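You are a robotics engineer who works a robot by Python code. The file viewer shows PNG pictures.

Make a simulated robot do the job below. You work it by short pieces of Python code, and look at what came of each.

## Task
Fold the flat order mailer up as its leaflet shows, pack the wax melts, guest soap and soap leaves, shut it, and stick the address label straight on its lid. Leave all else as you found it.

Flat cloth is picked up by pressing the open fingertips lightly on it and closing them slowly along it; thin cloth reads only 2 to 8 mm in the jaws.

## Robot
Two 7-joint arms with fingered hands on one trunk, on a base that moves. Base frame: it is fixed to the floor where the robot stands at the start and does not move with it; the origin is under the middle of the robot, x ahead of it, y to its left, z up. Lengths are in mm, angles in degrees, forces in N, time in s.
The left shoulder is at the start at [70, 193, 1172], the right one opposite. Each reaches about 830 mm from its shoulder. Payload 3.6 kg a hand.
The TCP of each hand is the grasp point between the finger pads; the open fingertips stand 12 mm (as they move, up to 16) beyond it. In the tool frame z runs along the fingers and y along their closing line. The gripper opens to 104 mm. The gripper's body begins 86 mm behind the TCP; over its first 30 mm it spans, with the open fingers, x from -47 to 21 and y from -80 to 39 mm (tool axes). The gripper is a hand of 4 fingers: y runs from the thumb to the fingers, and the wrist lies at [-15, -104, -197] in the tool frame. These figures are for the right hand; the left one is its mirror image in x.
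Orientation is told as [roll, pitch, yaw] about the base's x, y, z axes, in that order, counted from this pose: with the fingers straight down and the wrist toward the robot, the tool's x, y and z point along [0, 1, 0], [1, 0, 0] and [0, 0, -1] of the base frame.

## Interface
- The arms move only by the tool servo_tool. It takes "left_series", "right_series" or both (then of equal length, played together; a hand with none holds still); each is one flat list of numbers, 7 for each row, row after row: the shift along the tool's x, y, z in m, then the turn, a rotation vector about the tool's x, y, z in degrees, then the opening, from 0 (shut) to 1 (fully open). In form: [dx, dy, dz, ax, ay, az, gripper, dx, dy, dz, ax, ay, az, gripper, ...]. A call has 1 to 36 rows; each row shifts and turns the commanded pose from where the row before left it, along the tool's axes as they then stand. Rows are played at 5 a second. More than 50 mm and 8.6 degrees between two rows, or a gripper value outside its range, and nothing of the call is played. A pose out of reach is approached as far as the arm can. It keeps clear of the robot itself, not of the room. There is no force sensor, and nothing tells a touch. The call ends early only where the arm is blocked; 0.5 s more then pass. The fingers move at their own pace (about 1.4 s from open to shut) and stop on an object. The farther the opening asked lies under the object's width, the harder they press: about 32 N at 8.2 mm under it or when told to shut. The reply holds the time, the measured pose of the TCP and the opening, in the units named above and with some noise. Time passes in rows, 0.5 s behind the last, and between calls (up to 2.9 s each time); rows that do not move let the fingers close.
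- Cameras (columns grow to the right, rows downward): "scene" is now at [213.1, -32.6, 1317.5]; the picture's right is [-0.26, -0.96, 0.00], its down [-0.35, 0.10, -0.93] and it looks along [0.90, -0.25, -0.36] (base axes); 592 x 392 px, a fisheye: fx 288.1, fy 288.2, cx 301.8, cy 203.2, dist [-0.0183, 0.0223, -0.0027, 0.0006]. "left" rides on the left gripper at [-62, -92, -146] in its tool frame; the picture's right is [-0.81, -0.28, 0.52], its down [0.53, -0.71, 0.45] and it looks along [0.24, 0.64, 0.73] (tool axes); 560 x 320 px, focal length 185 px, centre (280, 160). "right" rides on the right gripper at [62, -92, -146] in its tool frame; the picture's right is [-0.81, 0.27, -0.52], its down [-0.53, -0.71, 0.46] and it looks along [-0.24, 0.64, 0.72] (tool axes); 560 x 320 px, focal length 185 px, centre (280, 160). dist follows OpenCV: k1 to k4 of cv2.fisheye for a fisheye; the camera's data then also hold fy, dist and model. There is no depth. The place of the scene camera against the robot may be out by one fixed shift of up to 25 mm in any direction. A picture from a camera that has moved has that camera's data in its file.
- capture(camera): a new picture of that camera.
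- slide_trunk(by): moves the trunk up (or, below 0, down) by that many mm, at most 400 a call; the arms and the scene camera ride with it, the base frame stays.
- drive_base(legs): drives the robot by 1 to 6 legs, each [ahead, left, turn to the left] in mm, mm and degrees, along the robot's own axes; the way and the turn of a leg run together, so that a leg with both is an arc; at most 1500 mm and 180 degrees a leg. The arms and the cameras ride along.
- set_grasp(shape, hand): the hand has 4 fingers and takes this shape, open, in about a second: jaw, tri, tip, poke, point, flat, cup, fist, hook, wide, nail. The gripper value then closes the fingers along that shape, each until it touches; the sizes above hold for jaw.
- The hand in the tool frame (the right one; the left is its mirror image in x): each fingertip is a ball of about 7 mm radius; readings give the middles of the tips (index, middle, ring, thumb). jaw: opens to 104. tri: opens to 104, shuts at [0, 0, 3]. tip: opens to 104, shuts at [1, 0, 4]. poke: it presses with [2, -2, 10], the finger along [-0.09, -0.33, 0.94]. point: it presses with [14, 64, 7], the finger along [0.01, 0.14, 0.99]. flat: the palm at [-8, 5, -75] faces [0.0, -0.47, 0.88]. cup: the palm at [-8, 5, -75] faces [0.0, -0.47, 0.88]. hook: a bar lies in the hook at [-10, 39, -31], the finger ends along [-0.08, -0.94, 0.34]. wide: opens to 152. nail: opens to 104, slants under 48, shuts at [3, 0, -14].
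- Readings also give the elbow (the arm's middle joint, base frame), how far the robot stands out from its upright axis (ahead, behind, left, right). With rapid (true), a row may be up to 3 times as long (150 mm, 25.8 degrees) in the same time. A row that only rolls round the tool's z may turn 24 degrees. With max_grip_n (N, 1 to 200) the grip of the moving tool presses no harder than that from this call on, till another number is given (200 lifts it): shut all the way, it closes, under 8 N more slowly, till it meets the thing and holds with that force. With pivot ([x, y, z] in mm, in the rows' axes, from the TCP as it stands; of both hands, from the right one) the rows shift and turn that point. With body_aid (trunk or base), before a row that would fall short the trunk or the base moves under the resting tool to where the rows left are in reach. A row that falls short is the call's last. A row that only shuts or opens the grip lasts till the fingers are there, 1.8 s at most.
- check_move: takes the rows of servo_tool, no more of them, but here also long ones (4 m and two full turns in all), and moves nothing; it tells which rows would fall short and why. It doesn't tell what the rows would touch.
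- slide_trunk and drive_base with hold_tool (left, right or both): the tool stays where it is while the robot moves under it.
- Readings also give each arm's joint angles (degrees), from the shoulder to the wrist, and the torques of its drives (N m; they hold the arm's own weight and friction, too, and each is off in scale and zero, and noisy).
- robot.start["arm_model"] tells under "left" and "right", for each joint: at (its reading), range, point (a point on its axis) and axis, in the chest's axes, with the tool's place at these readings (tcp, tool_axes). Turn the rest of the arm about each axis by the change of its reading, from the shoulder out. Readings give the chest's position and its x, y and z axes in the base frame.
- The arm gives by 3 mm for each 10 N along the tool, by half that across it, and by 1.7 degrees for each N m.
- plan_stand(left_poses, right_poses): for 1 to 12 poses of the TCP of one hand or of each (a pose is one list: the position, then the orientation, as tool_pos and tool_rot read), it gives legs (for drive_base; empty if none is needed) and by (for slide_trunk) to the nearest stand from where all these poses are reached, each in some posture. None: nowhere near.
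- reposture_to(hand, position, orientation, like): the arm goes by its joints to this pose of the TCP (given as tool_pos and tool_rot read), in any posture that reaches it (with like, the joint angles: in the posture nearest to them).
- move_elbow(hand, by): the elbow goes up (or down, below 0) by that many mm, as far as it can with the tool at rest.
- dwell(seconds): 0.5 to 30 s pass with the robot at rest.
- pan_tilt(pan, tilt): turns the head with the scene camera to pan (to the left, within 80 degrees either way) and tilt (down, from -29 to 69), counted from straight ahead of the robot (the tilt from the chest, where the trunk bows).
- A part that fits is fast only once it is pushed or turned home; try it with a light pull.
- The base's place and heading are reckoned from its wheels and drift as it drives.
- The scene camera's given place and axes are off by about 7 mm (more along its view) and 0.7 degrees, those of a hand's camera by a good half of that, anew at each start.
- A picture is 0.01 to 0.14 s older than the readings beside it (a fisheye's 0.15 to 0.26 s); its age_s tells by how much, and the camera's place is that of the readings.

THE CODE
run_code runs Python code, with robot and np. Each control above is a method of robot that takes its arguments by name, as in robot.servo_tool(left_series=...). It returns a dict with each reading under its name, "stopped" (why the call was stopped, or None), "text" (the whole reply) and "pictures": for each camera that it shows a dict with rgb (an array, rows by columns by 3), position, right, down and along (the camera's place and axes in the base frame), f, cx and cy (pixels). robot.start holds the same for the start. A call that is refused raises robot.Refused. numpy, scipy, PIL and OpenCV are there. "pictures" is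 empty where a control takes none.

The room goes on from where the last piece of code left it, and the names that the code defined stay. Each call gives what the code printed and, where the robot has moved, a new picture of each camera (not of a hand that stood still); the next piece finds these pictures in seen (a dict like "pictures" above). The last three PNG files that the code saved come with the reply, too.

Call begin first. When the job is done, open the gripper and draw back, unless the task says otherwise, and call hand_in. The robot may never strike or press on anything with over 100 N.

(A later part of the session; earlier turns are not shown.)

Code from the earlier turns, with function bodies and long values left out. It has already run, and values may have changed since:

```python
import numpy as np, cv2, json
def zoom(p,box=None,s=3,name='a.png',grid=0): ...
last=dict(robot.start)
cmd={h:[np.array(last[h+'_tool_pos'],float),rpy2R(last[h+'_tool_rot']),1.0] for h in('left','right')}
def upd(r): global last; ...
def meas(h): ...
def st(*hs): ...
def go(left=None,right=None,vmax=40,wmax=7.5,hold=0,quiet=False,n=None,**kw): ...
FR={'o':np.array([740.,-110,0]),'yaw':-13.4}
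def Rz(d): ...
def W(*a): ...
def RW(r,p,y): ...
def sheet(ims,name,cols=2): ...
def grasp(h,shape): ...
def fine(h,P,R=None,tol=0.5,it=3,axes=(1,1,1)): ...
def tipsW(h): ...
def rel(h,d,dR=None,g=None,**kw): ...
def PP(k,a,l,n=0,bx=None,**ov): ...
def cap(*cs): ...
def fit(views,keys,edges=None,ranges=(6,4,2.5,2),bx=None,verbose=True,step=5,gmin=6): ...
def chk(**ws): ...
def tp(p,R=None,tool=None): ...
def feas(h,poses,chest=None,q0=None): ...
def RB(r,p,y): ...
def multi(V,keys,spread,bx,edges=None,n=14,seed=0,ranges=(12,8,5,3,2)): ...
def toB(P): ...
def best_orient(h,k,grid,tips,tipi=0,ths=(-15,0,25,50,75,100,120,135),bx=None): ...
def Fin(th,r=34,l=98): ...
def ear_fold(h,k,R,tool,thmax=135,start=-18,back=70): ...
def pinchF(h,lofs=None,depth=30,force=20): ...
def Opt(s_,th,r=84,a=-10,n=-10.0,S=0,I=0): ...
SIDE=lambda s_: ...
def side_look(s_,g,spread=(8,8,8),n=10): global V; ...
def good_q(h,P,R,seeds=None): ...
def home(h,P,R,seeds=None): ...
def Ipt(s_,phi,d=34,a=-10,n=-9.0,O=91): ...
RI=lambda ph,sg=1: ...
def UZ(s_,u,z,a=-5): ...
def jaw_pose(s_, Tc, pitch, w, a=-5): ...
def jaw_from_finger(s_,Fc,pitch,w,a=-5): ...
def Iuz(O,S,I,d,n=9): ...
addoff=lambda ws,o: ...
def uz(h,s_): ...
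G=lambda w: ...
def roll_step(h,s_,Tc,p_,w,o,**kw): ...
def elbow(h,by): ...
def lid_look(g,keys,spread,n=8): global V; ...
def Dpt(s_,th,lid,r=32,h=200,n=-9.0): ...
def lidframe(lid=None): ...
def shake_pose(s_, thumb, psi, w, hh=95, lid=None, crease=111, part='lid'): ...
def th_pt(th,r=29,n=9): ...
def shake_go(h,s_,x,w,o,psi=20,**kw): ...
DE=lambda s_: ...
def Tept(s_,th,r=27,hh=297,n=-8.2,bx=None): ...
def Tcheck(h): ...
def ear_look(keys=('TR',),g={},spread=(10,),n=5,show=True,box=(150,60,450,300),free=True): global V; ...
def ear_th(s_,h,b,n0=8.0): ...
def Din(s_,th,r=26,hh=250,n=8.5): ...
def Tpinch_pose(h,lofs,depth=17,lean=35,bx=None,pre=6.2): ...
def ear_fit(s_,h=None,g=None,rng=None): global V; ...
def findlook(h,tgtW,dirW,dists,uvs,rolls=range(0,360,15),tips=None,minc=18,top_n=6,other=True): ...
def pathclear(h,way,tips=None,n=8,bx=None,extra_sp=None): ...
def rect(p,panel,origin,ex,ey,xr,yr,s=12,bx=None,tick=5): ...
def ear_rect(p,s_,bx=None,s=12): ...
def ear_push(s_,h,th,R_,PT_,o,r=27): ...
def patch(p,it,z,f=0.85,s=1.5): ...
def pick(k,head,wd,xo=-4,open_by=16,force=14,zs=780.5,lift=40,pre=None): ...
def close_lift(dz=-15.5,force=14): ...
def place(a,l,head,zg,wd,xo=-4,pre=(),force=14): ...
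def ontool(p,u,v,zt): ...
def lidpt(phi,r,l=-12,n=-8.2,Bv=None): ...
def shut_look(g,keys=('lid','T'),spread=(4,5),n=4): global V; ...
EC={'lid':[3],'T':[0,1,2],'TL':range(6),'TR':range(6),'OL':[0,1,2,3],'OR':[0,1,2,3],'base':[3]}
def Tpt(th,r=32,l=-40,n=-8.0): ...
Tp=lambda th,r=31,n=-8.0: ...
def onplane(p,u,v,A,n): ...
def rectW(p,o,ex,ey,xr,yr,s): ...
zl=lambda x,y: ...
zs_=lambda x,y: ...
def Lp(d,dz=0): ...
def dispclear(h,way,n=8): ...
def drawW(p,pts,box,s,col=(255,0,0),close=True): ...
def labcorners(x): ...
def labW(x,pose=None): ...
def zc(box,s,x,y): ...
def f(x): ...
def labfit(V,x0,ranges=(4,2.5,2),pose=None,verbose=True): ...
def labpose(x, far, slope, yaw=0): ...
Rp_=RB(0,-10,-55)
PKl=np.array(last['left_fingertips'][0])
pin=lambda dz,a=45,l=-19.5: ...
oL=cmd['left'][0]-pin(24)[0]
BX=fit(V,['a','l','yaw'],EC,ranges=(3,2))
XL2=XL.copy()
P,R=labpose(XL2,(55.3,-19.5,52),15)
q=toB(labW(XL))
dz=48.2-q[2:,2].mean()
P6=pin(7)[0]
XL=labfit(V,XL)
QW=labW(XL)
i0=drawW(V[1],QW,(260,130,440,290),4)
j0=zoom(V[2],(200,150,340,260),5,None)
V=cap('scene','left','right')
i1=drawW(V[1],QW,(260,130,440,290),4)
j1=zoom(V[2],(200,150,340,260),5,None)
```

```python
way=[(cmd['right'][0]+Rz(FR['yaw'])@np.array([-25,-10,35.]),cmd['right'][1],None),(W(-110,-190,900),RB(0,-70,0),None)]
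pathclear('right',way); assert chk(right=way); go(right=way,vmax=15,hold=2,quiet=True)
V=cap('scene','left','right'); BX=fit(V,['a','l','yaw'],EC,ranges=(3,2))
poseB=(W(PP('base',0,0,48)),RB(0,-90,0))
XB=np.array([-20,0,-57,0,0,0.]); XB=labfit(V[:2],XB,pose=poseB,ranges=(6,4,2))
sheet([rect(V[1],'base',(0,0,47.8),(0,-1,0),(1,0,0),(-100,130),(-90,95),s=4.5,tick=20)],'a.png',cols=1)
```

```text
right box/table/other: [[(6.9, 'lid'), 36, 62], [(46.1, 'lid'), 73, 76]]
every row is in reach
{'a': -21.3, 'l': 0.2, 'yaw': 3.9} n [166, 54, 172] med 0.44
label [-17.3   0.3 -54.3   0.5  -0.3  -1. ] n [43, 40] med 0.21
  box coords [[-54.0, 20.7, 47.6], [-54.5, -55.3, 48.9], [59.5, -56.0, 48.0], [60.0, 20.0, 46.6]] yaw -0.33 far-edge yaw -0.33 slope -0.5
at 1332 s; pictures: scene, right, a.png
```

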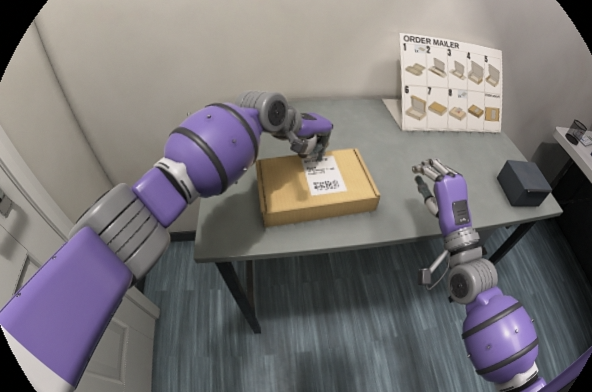

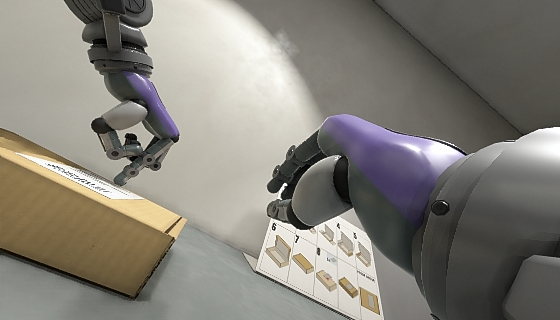

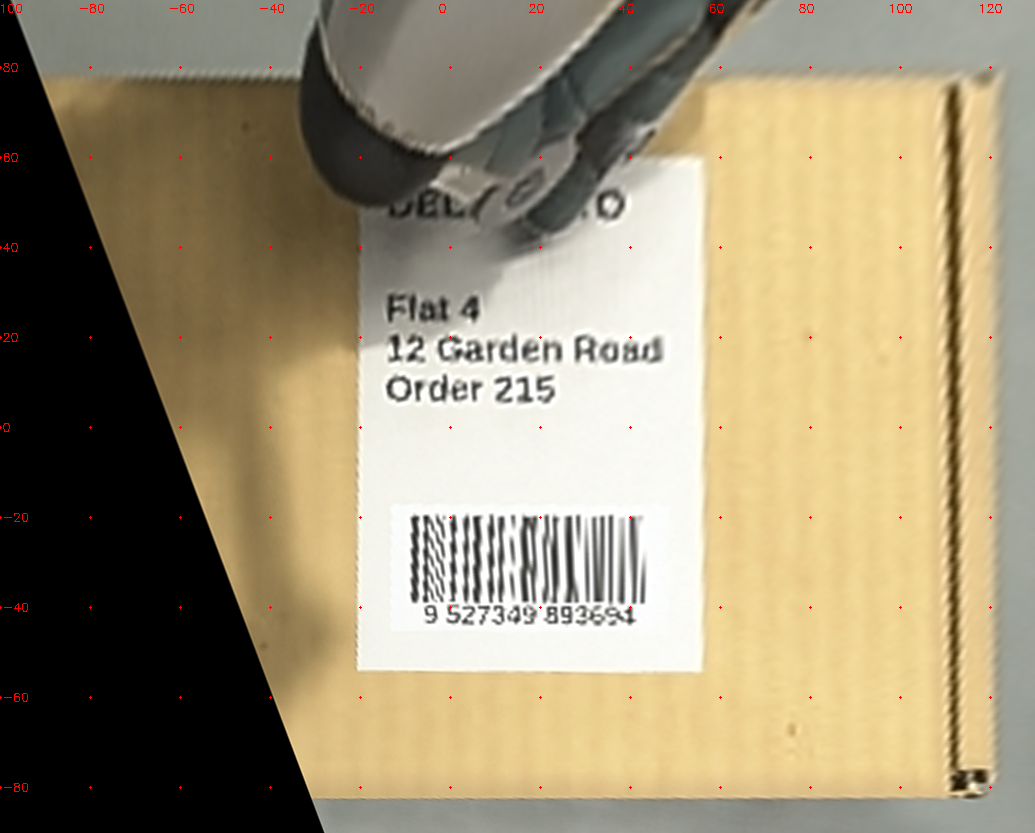

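```python
def pressat(a,l,depth=4.0):
    top_=tp(PP('base',a,l,55+7),Rp_,PKl); dn=tp(PP('base',a,l,55-depth),Rp_,PKl)
    return [(top_[0]+oL,Rp_,None),(dn[0]+oL,Rp_,None),(dn[0]+oL,Rp_,None),(top_[0]+oL,Rp_,None)]
rel('left',(0,0,-5),vmax=2,hold=4); print(toB(tipsW('left')[0]),meas('left')[0]-cmd['left'][0],last['left_fingertips'][0])
rel('left',(0,0,11),vmax=4,hold=1)
pts_=[(3,-18),(-44,-18),(-44,9),(3,9),(49,9),(49,-45),(3,-45),(-44,-45),(3,-18)]
assert chk(left=[w for p_ in pts_[:6] for w in pressat(*p_)[:2]])
for p_ in pts_:
    w=pressat(*p_,depth=4.5)
    go(left=w[0],vmax=14,hold=1,quiet=True); go(left=w[1],vmax=3.5,hold=4,quiet=True)
    print(p_,toB(tipsW('left')[0]),(meas('left')[0]-cmd['left'][0]).round(1))
    go(left=w[3],vmax=6,quiet=True)
rel('left',(0,0,20),vmax=8,hold=2)
V=cap('scene','left','right'); BX=fit(V,['a','l','yaw'],EC,ranges=(4,3,2))
poseB=(W(PP('base',0,0,48)),RB(0,-90,0)); XB=labfit(V[:2],XB,pose=poseB,ranges=(6,4,2))
sheet([rect(V[1],'base',(0,0,47.8),(0,-1,0),(1,0,0),(-100,130),(-90,95),s=4.5,tick=20)],'a.png',cols=1)
```

```text
[ 41.5 -18.7  54.5] [-0.3  1.   2.9] [-1.7, 0.1, 3.3]
every row is in reach
(3, -18) [  2.2 -17.4  53.2] [1.4 0.9 3.6]
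(-44, -18) [-44.5 -17.7  52.5] [1.6 0.9 2.2]
(-44, 9) [-44.9  10.4  52.7] [1.8 1.9 3.6]
(3, 9) [ 1.1  8.6 54. ] [0.5 0.6 4.2]
(49, 9) [48.1 10.6 54.2] [1.1 1.9 4.9]
(49, -45) [ 49.7 -44.2  54.1] [1.5 1.5 4.7]
(3, -45) [  1.2 -41.9  53.2] [1.1 2.3 4.3]
(-44, -45) [-42.2 -44.5  52.8] [4.  0.4 3.9]
(3, -18) [  0.2 -16.7  52.9] [-0.2  1.2  4. ]
{'a': -22.2, 'l': -0.1, 'yaw': 4.0} n [163, 88, 157] med 0.36
label [-17.9   0.6 -54.3   1.6  -0.6  -0.1] n [38, 35] med 0.28
  box coords [[-54.0, 20.1, 48.5], [-54.7, -55.9, 48.7], [59.2, -57.0, 45.5], [60.0, 19.0, 45.3]] yaw -0.56 far-edge yaw -0.56 slope -1.6
at 1370 s; pictures: scene, left, a.png
```

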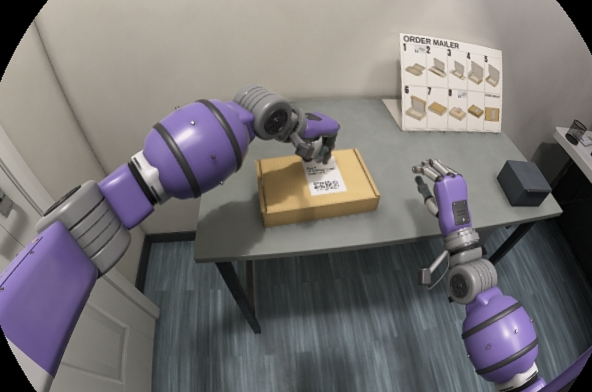

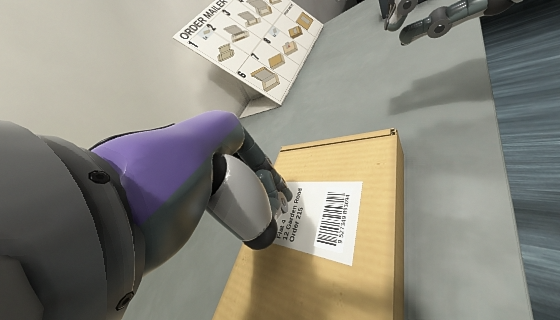

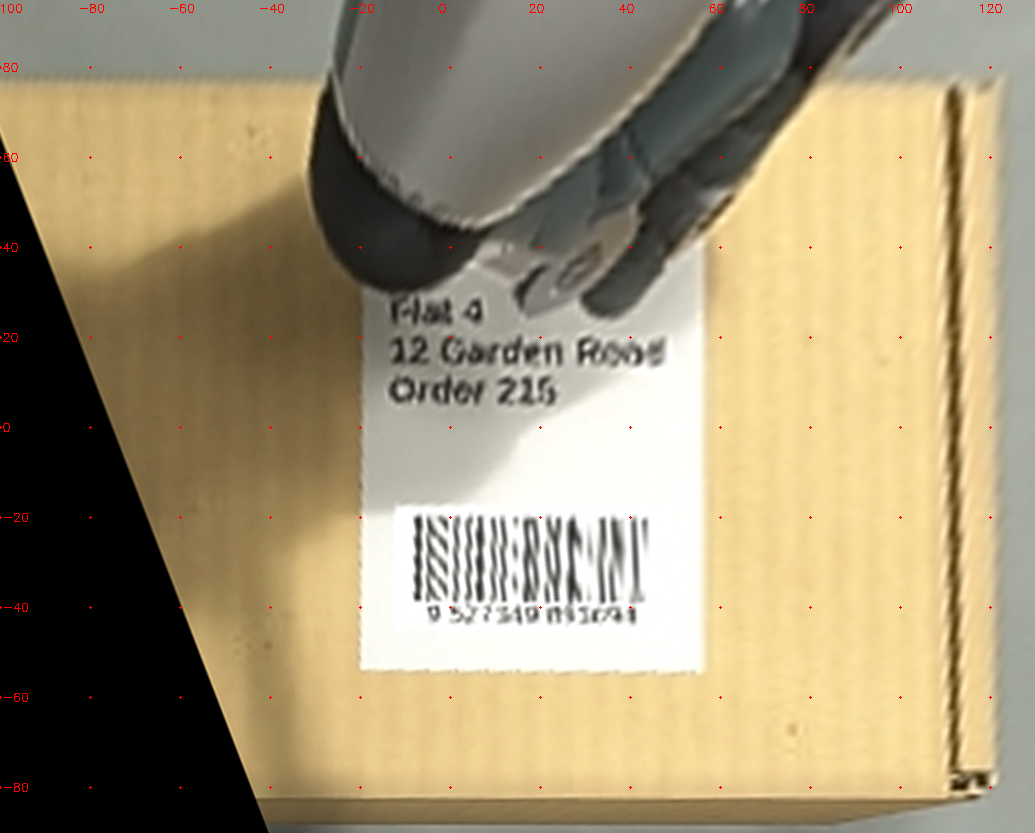

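```python
im0=rect(V[1],'base',(0,0,47.8),(0,-1,0),(1,0,0),(-40,130),(-90,30),s=4.5,tick=20); P0=cmd['left'][0].copy(); b0=dict(BX)
w=pressat(3,-18,depth=2.6)
go(left=w[0],vmax=10,hold=1,quiet=True); go(left=w[1],vmax=2.5,hold=3,quiet=True); t0=toB(tipsW('left')[0]); print(t0,(meas('left')[0]-cmd['left'][0]).round(1))
rel('left',Rz(BX['yaw'])@np.array([-9,0,0]),vmax=1.2,hold=3); print(toB(tipsW('left')[0]))
rel('left',(0,0,10),vmax=3); go(left=(P0,None,None),vmax=8,hold=3,quiet=True)
V=cap('scene','left','right'); BX=multi(V,['a','l','yaw'],[5,2,2],dict(BX,a=BX['a']-3),EC,n=6,ranges=(5,3,2))
poseB=(W(PP('base',0,0,48)),RB(0,-90,0)); XB=labfit(V[:2],XB,pose=poseB,ranges=(6,4,2))
sheet([im0,rect(V[1],'base',(0,0,47.8),(0,-1,0),(1,0,0),(-40,130),(-90,30),s=4.5,tick=20)],'a.png')
```

```text
[  2.7 -18.8  54.2] [1.5 1.1 3.2]
[ -5.7 -15.9  54.9]
score 12921
{'a': -22.1, 'l': -0.1, 'yaw': 4.0} n [161, 90, 162] med 0.39
label [-16.7   0.7 -54.3   1.7  -0.7  -1. ] n [38, 35] med 0.22
  box coords [[-53.8, 21.3, 48.1], [-54.7, -54.7, 49.4], [59.3, -56.0, 46.1], [60.1, 20.0, 44.8]] yaw -0.67 far-edge yaw -0.64 slope -1.7
at 1377 s; pictures: scene, a.png
```

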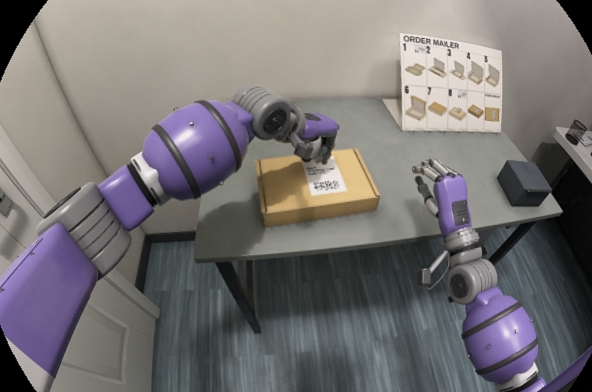

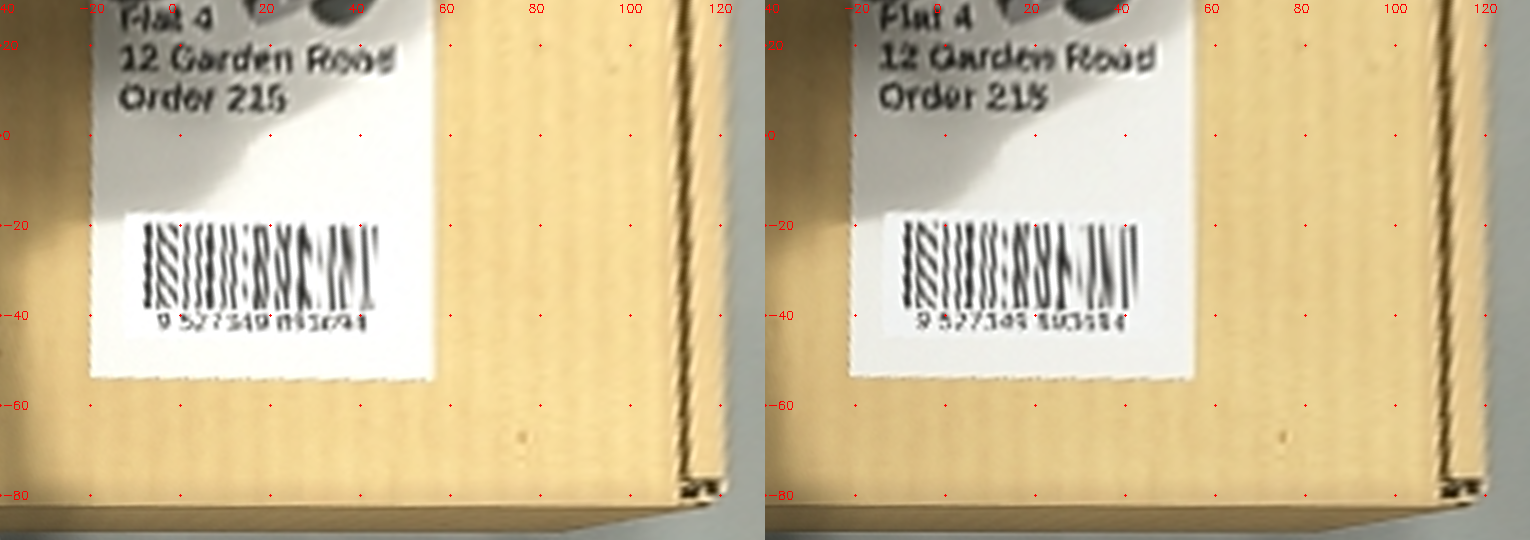

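```python
def swipe(l,a0,a1,depth=6.0):
    T_=lambda a,z:(tp(PP('base',a,l,z),Rp_,PKl)[0]+oL,Rp_,None)
    go(left=T_(a0,62),vmax=14,hold=1,quiet=True); go(left=T_(a0,55-depth),vmax=3.5,hold=3,quiet=True)
    e0=(meas('left')[0]-cmd['left'][0]).round(1)
    go(left=T_(a1,55-depth-0.6*(a1<a0)),vmax=4,hold=2,quiet=True); print(l,e0,(meas('left')[0]-cmd['left'][0]).round(1),toB(tipsW('left')[0]))
    go(left=T_(a1,62),vmax=5,quiet=True)
def labcheck():
    global V,BX,XB,poseB
    go(left=(P0+np.array([0,0,5.]),None,None),vmax=12,hold=3,quiet=True)
    V=cap('scene','left','right'); BX=multi(V,['a','l','yaw'],[4,2,2],BX,EC,n=4,ranges=(5,3,2))
    poseB=(W(PP('base',0,0,48)),RB(0,-90,0)); XB=labfit(V[:2],XB,pose=poseB,ranges=(6,4,2))
swipe(-18,54,-48); labcheck()
if abs(XB[4])<1.5 and abs(XB[2]+54.3)<2:
    for l,a0,a1 in((-3,-48,54),(13,54,-48),(-33,-48,54),(-49,54,-48)): swipe(l,a0,a1)
    labcheck()
sheet([rect(V[1],'base',(0,0,47.8),(0,-1,0),(1,0,0),(-100,130),(-90,95),s=4.5,tick=20)],'a.png',cols=1)
```

```text
-18 [1.4 2.4 5.4] [ 1.  -0.2  4.6] [-55.1 -12.6  54.4]
score 12908
{'a': -22.4, 'l': -0.2, 'yaw': 3.9} n [163, 91, 156] med 0.39
label [-16.5   1.9 -54.6  -0.3  -0.1   0.3] n [39, 35] med 0.16
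  box coords [[-54.6, 21.5, 50.1], [-54.7, -54.5, 49.7], [59.3, -54.6, 50.4], [59.4, 21.4, 50.8]] yaw -0.05 far-edge yaw -0.05 slope 0.3
-3 [2.2 1.2 3.6] [0.4 1.2 6.2] [53.5 -4.3 54.3]
13 [1.3 1.6 5.5] [1.  3.2 6.3] [-47.4  13.   53.6]
-33 [0.4 0.1 6.3] [2.7 2.1 5.7] [ 55.3 -31.5  54.3]
-49 [0.9 1.3 6.1] [0.5 2.1 4.3] [-54.6 -43.3  52.3]
score 13013
{'a': -21.8, 'l': 0.0, 'yaw': 4.1} n [162, 91, 164] med 0.42
label [-16.1  -0.  -53.8   0.7  -0.7  -0.6] n [41, 36] med 0.19
  box coords [[-53.3, 21.9, 47.5], [-54.3, -54.1, 48.4], [59.7, -55.5, 47.1], [60.7, 20.5, 46.2]] yaw -0.72 far-edge yaw -0.71 slope -0.7
at 1430 s; pictures: scene, left, a.png
```

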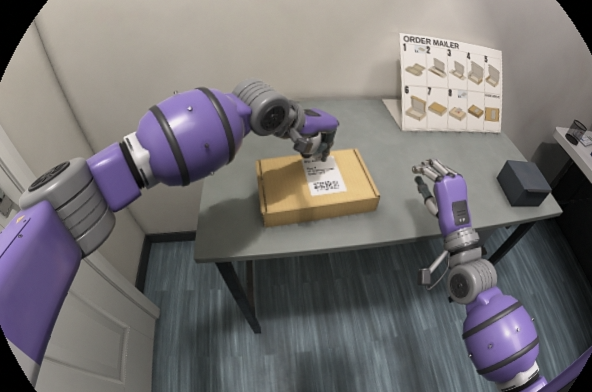

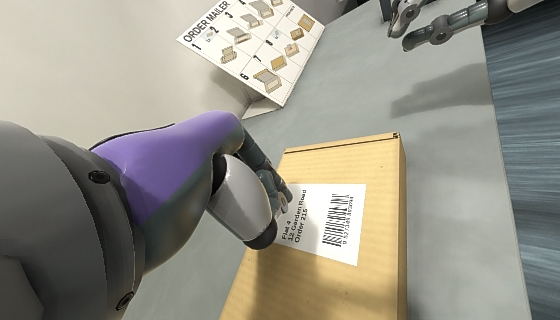

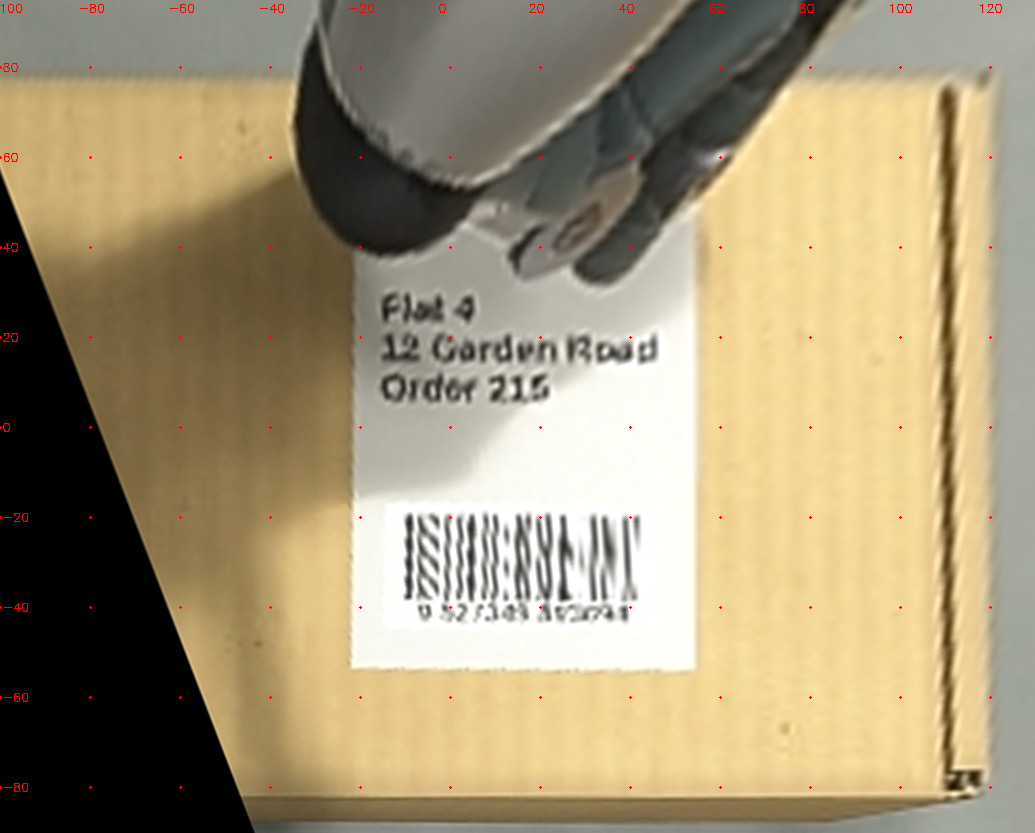

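```python
way=[(cmd['left'][0]+np.array([0,0,50.]),cmd['left'][1],None),(W(-40,220,920),RW(0,-15,-45),None)]
pathclear('left',way); assert chk(left=way); go(left=way,vmax=20,quiet=True)
way=[(W(-80,-230,930),RW(0,-45,10),None),(W(-50,-235,920),RW(0,-15,40),None)]
pathclear('right',way); print(feas('right',[w[:2] for w in way]))
if chk(right=way): go(right=way,vmax=20,quiet=True)
grasp('left','jaw'); grasp('right','jaw'); go(left=(None,None,1.0),right=(None,None,1.0),hold=3,max_grip_n=200)
upd(robot.dwell(seconds=10))
V=cap('scene','left','right'); BX=multi(V,['a','l','yaw','lid','T'],[2,2,1,1,3],BX,EC,n=4,ranges=(5,3,2))
poseB=(W(PP('base',0,0,48)),RB(0,-90,0)); XB=labfit(V,XB,pose=poseB,ranges=(4,2))
sheet([zoom(V[1],(290,20,510,240),3.5,None),zoom(V[2],(40,20,280,240),3.5,None),zoom(V[0],(240,135,400,240),5,None),rect(V[0],'base',(0,0,47.8),(0,-1,0),(1,0,0),(-135,135),(-95,95),s=3,tick=40)],'a.png')
```

```text
left box/table/other: [[(36.8, 'lid'), 86, 158], [(79.0, 'OL'), 99, 189]]
every row is in reach
right box/table/other: [[(85.8, 'OR'), 95, 389], [(99, None), 99, 408]]
[(0.0, [19, 40, 9, 116, 41, -24, 1]), (0.0, [56, 45, -4, 87, 77, -71, -38])]
every row is in reach
left [748.2 129.1 925.6] [ -0.1 -14.7 -57.1] err [0.9 0.7 5.6] 0.4 w 98.4 q [95, 53, -74, 97, 80, -38, -5]
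right [ 640.6 -313.8  917.3] [  0.2 -15.   27.4] err [ 0.8  0.1 -2.7] 0.2 w 97.2 q [59, 55, -19, 86, 88, -60, -36]
score 20856
{'a': -23.0, 'l': 1.3, 'yaw': 4.0, 'lid': 89.7, 'T': 88.7} n [197, 223, 252] med 0.26
label [-18.2   1.6 -54.4   0.8  -0.3   0.2] n [56, 48, 53] med 0.21
  box coords [[-54.2, 19.8, 49.7], [-54.6, -56.2, 49.4], [59.4, -56.8, 47.9], [59.8, 19.2, 48.2]] yaw -0.3 far-edge yaw -0.31 slope -0.8
at 1448 s; pictures: scene, right, left, a.png
```

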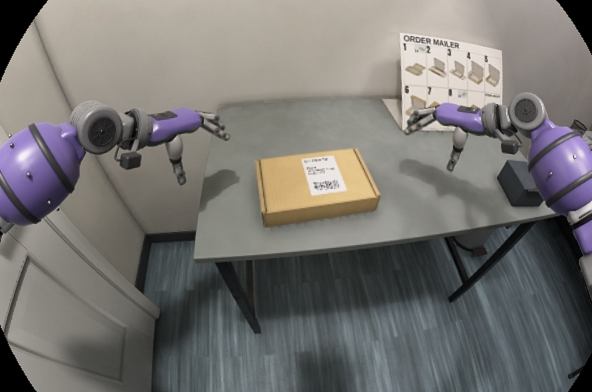

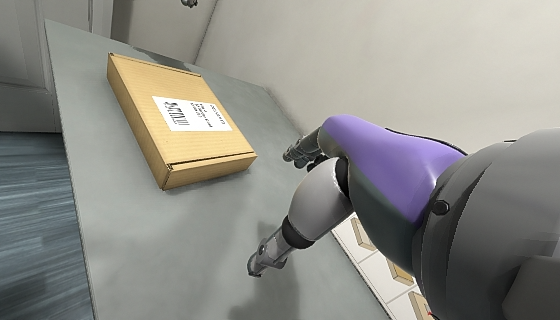

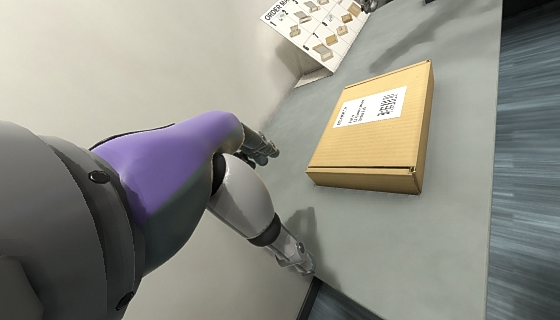

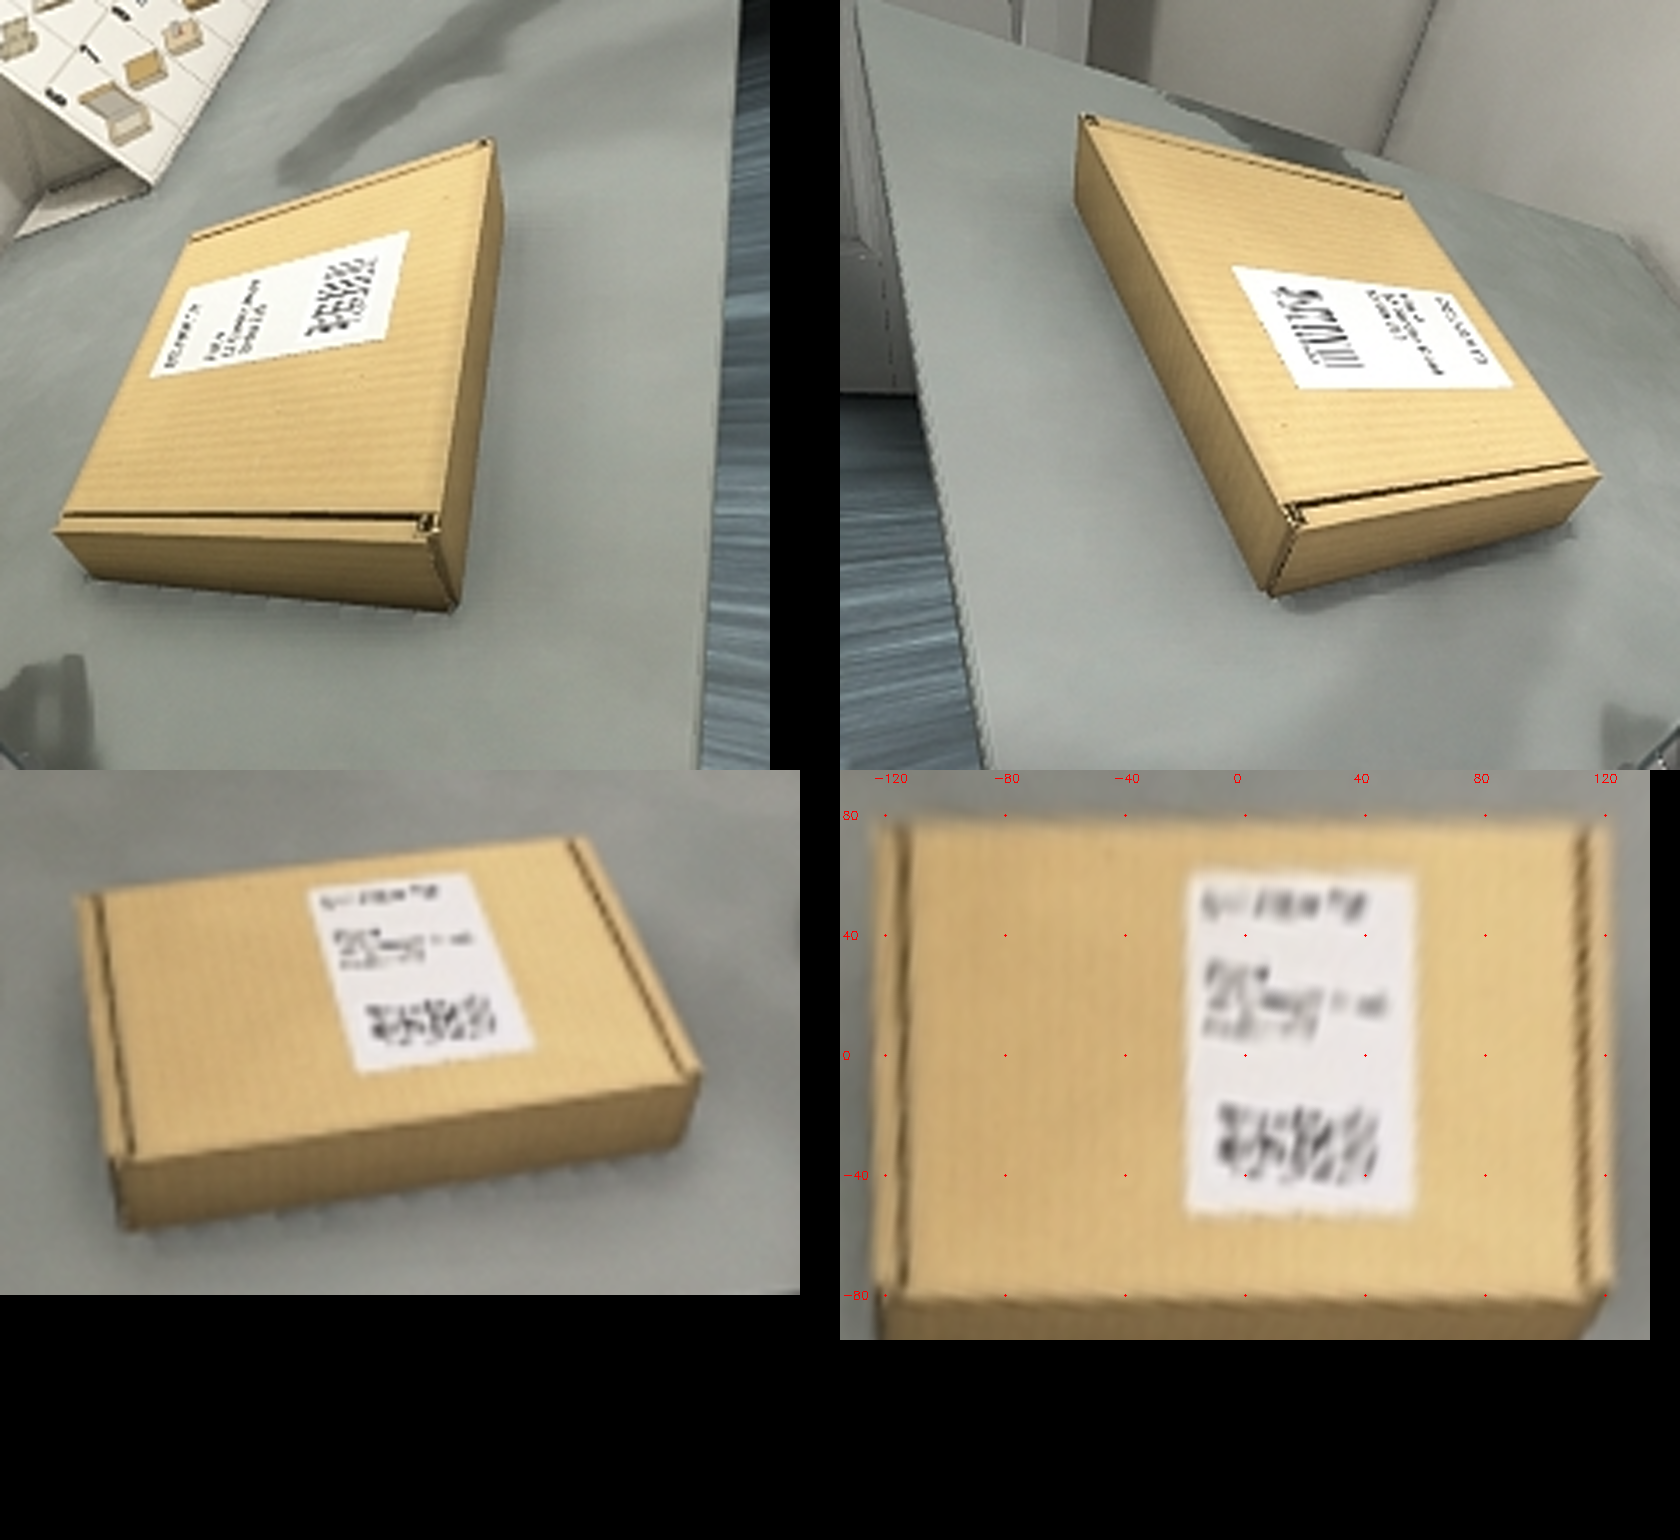

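```python
r = robot.capture(camera="scene")
from PIL import Image
im = Image.fromarray(r["pictures"]["scene"]["rgb"])
im.resize((im.width*2, im.height*2), Image.LANCZOS).save("/tmp/final_scene.png")
print(r["text"][:1500])
```

```text
taken
at 1450 s; pictures: final_scene.png
```

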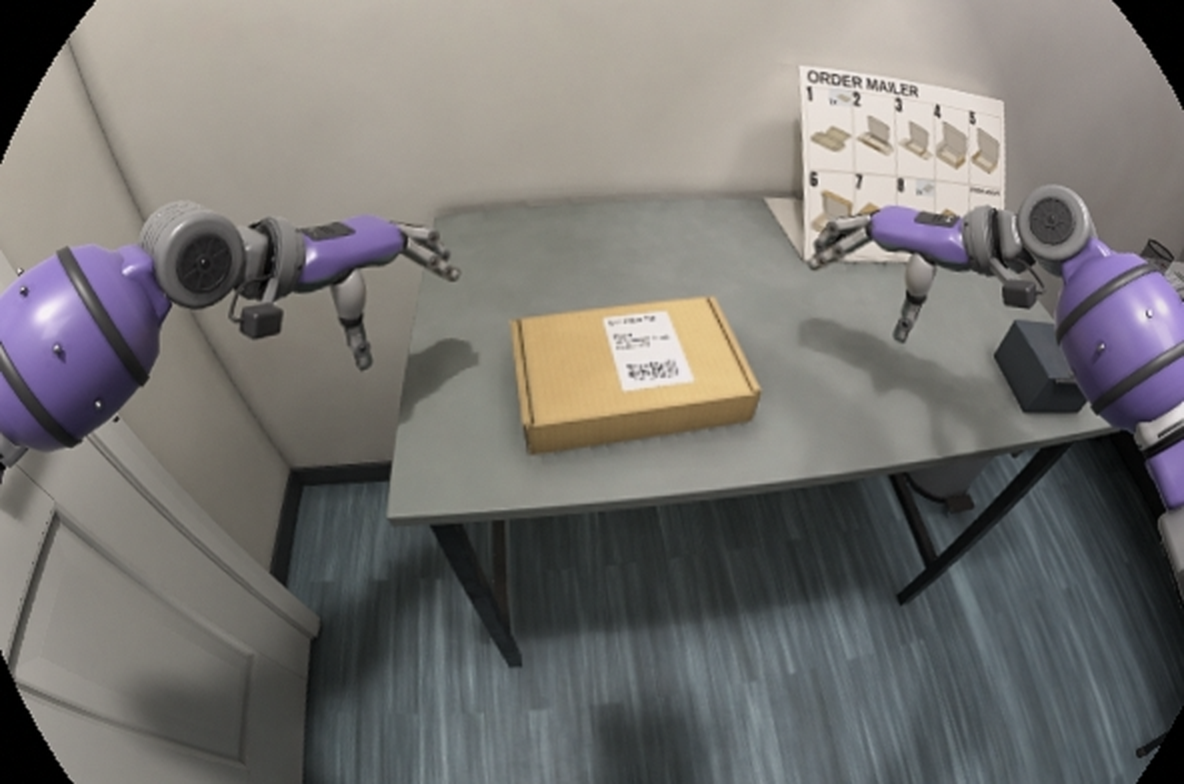

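Request:
hand_in()

```text
Handed in.
```

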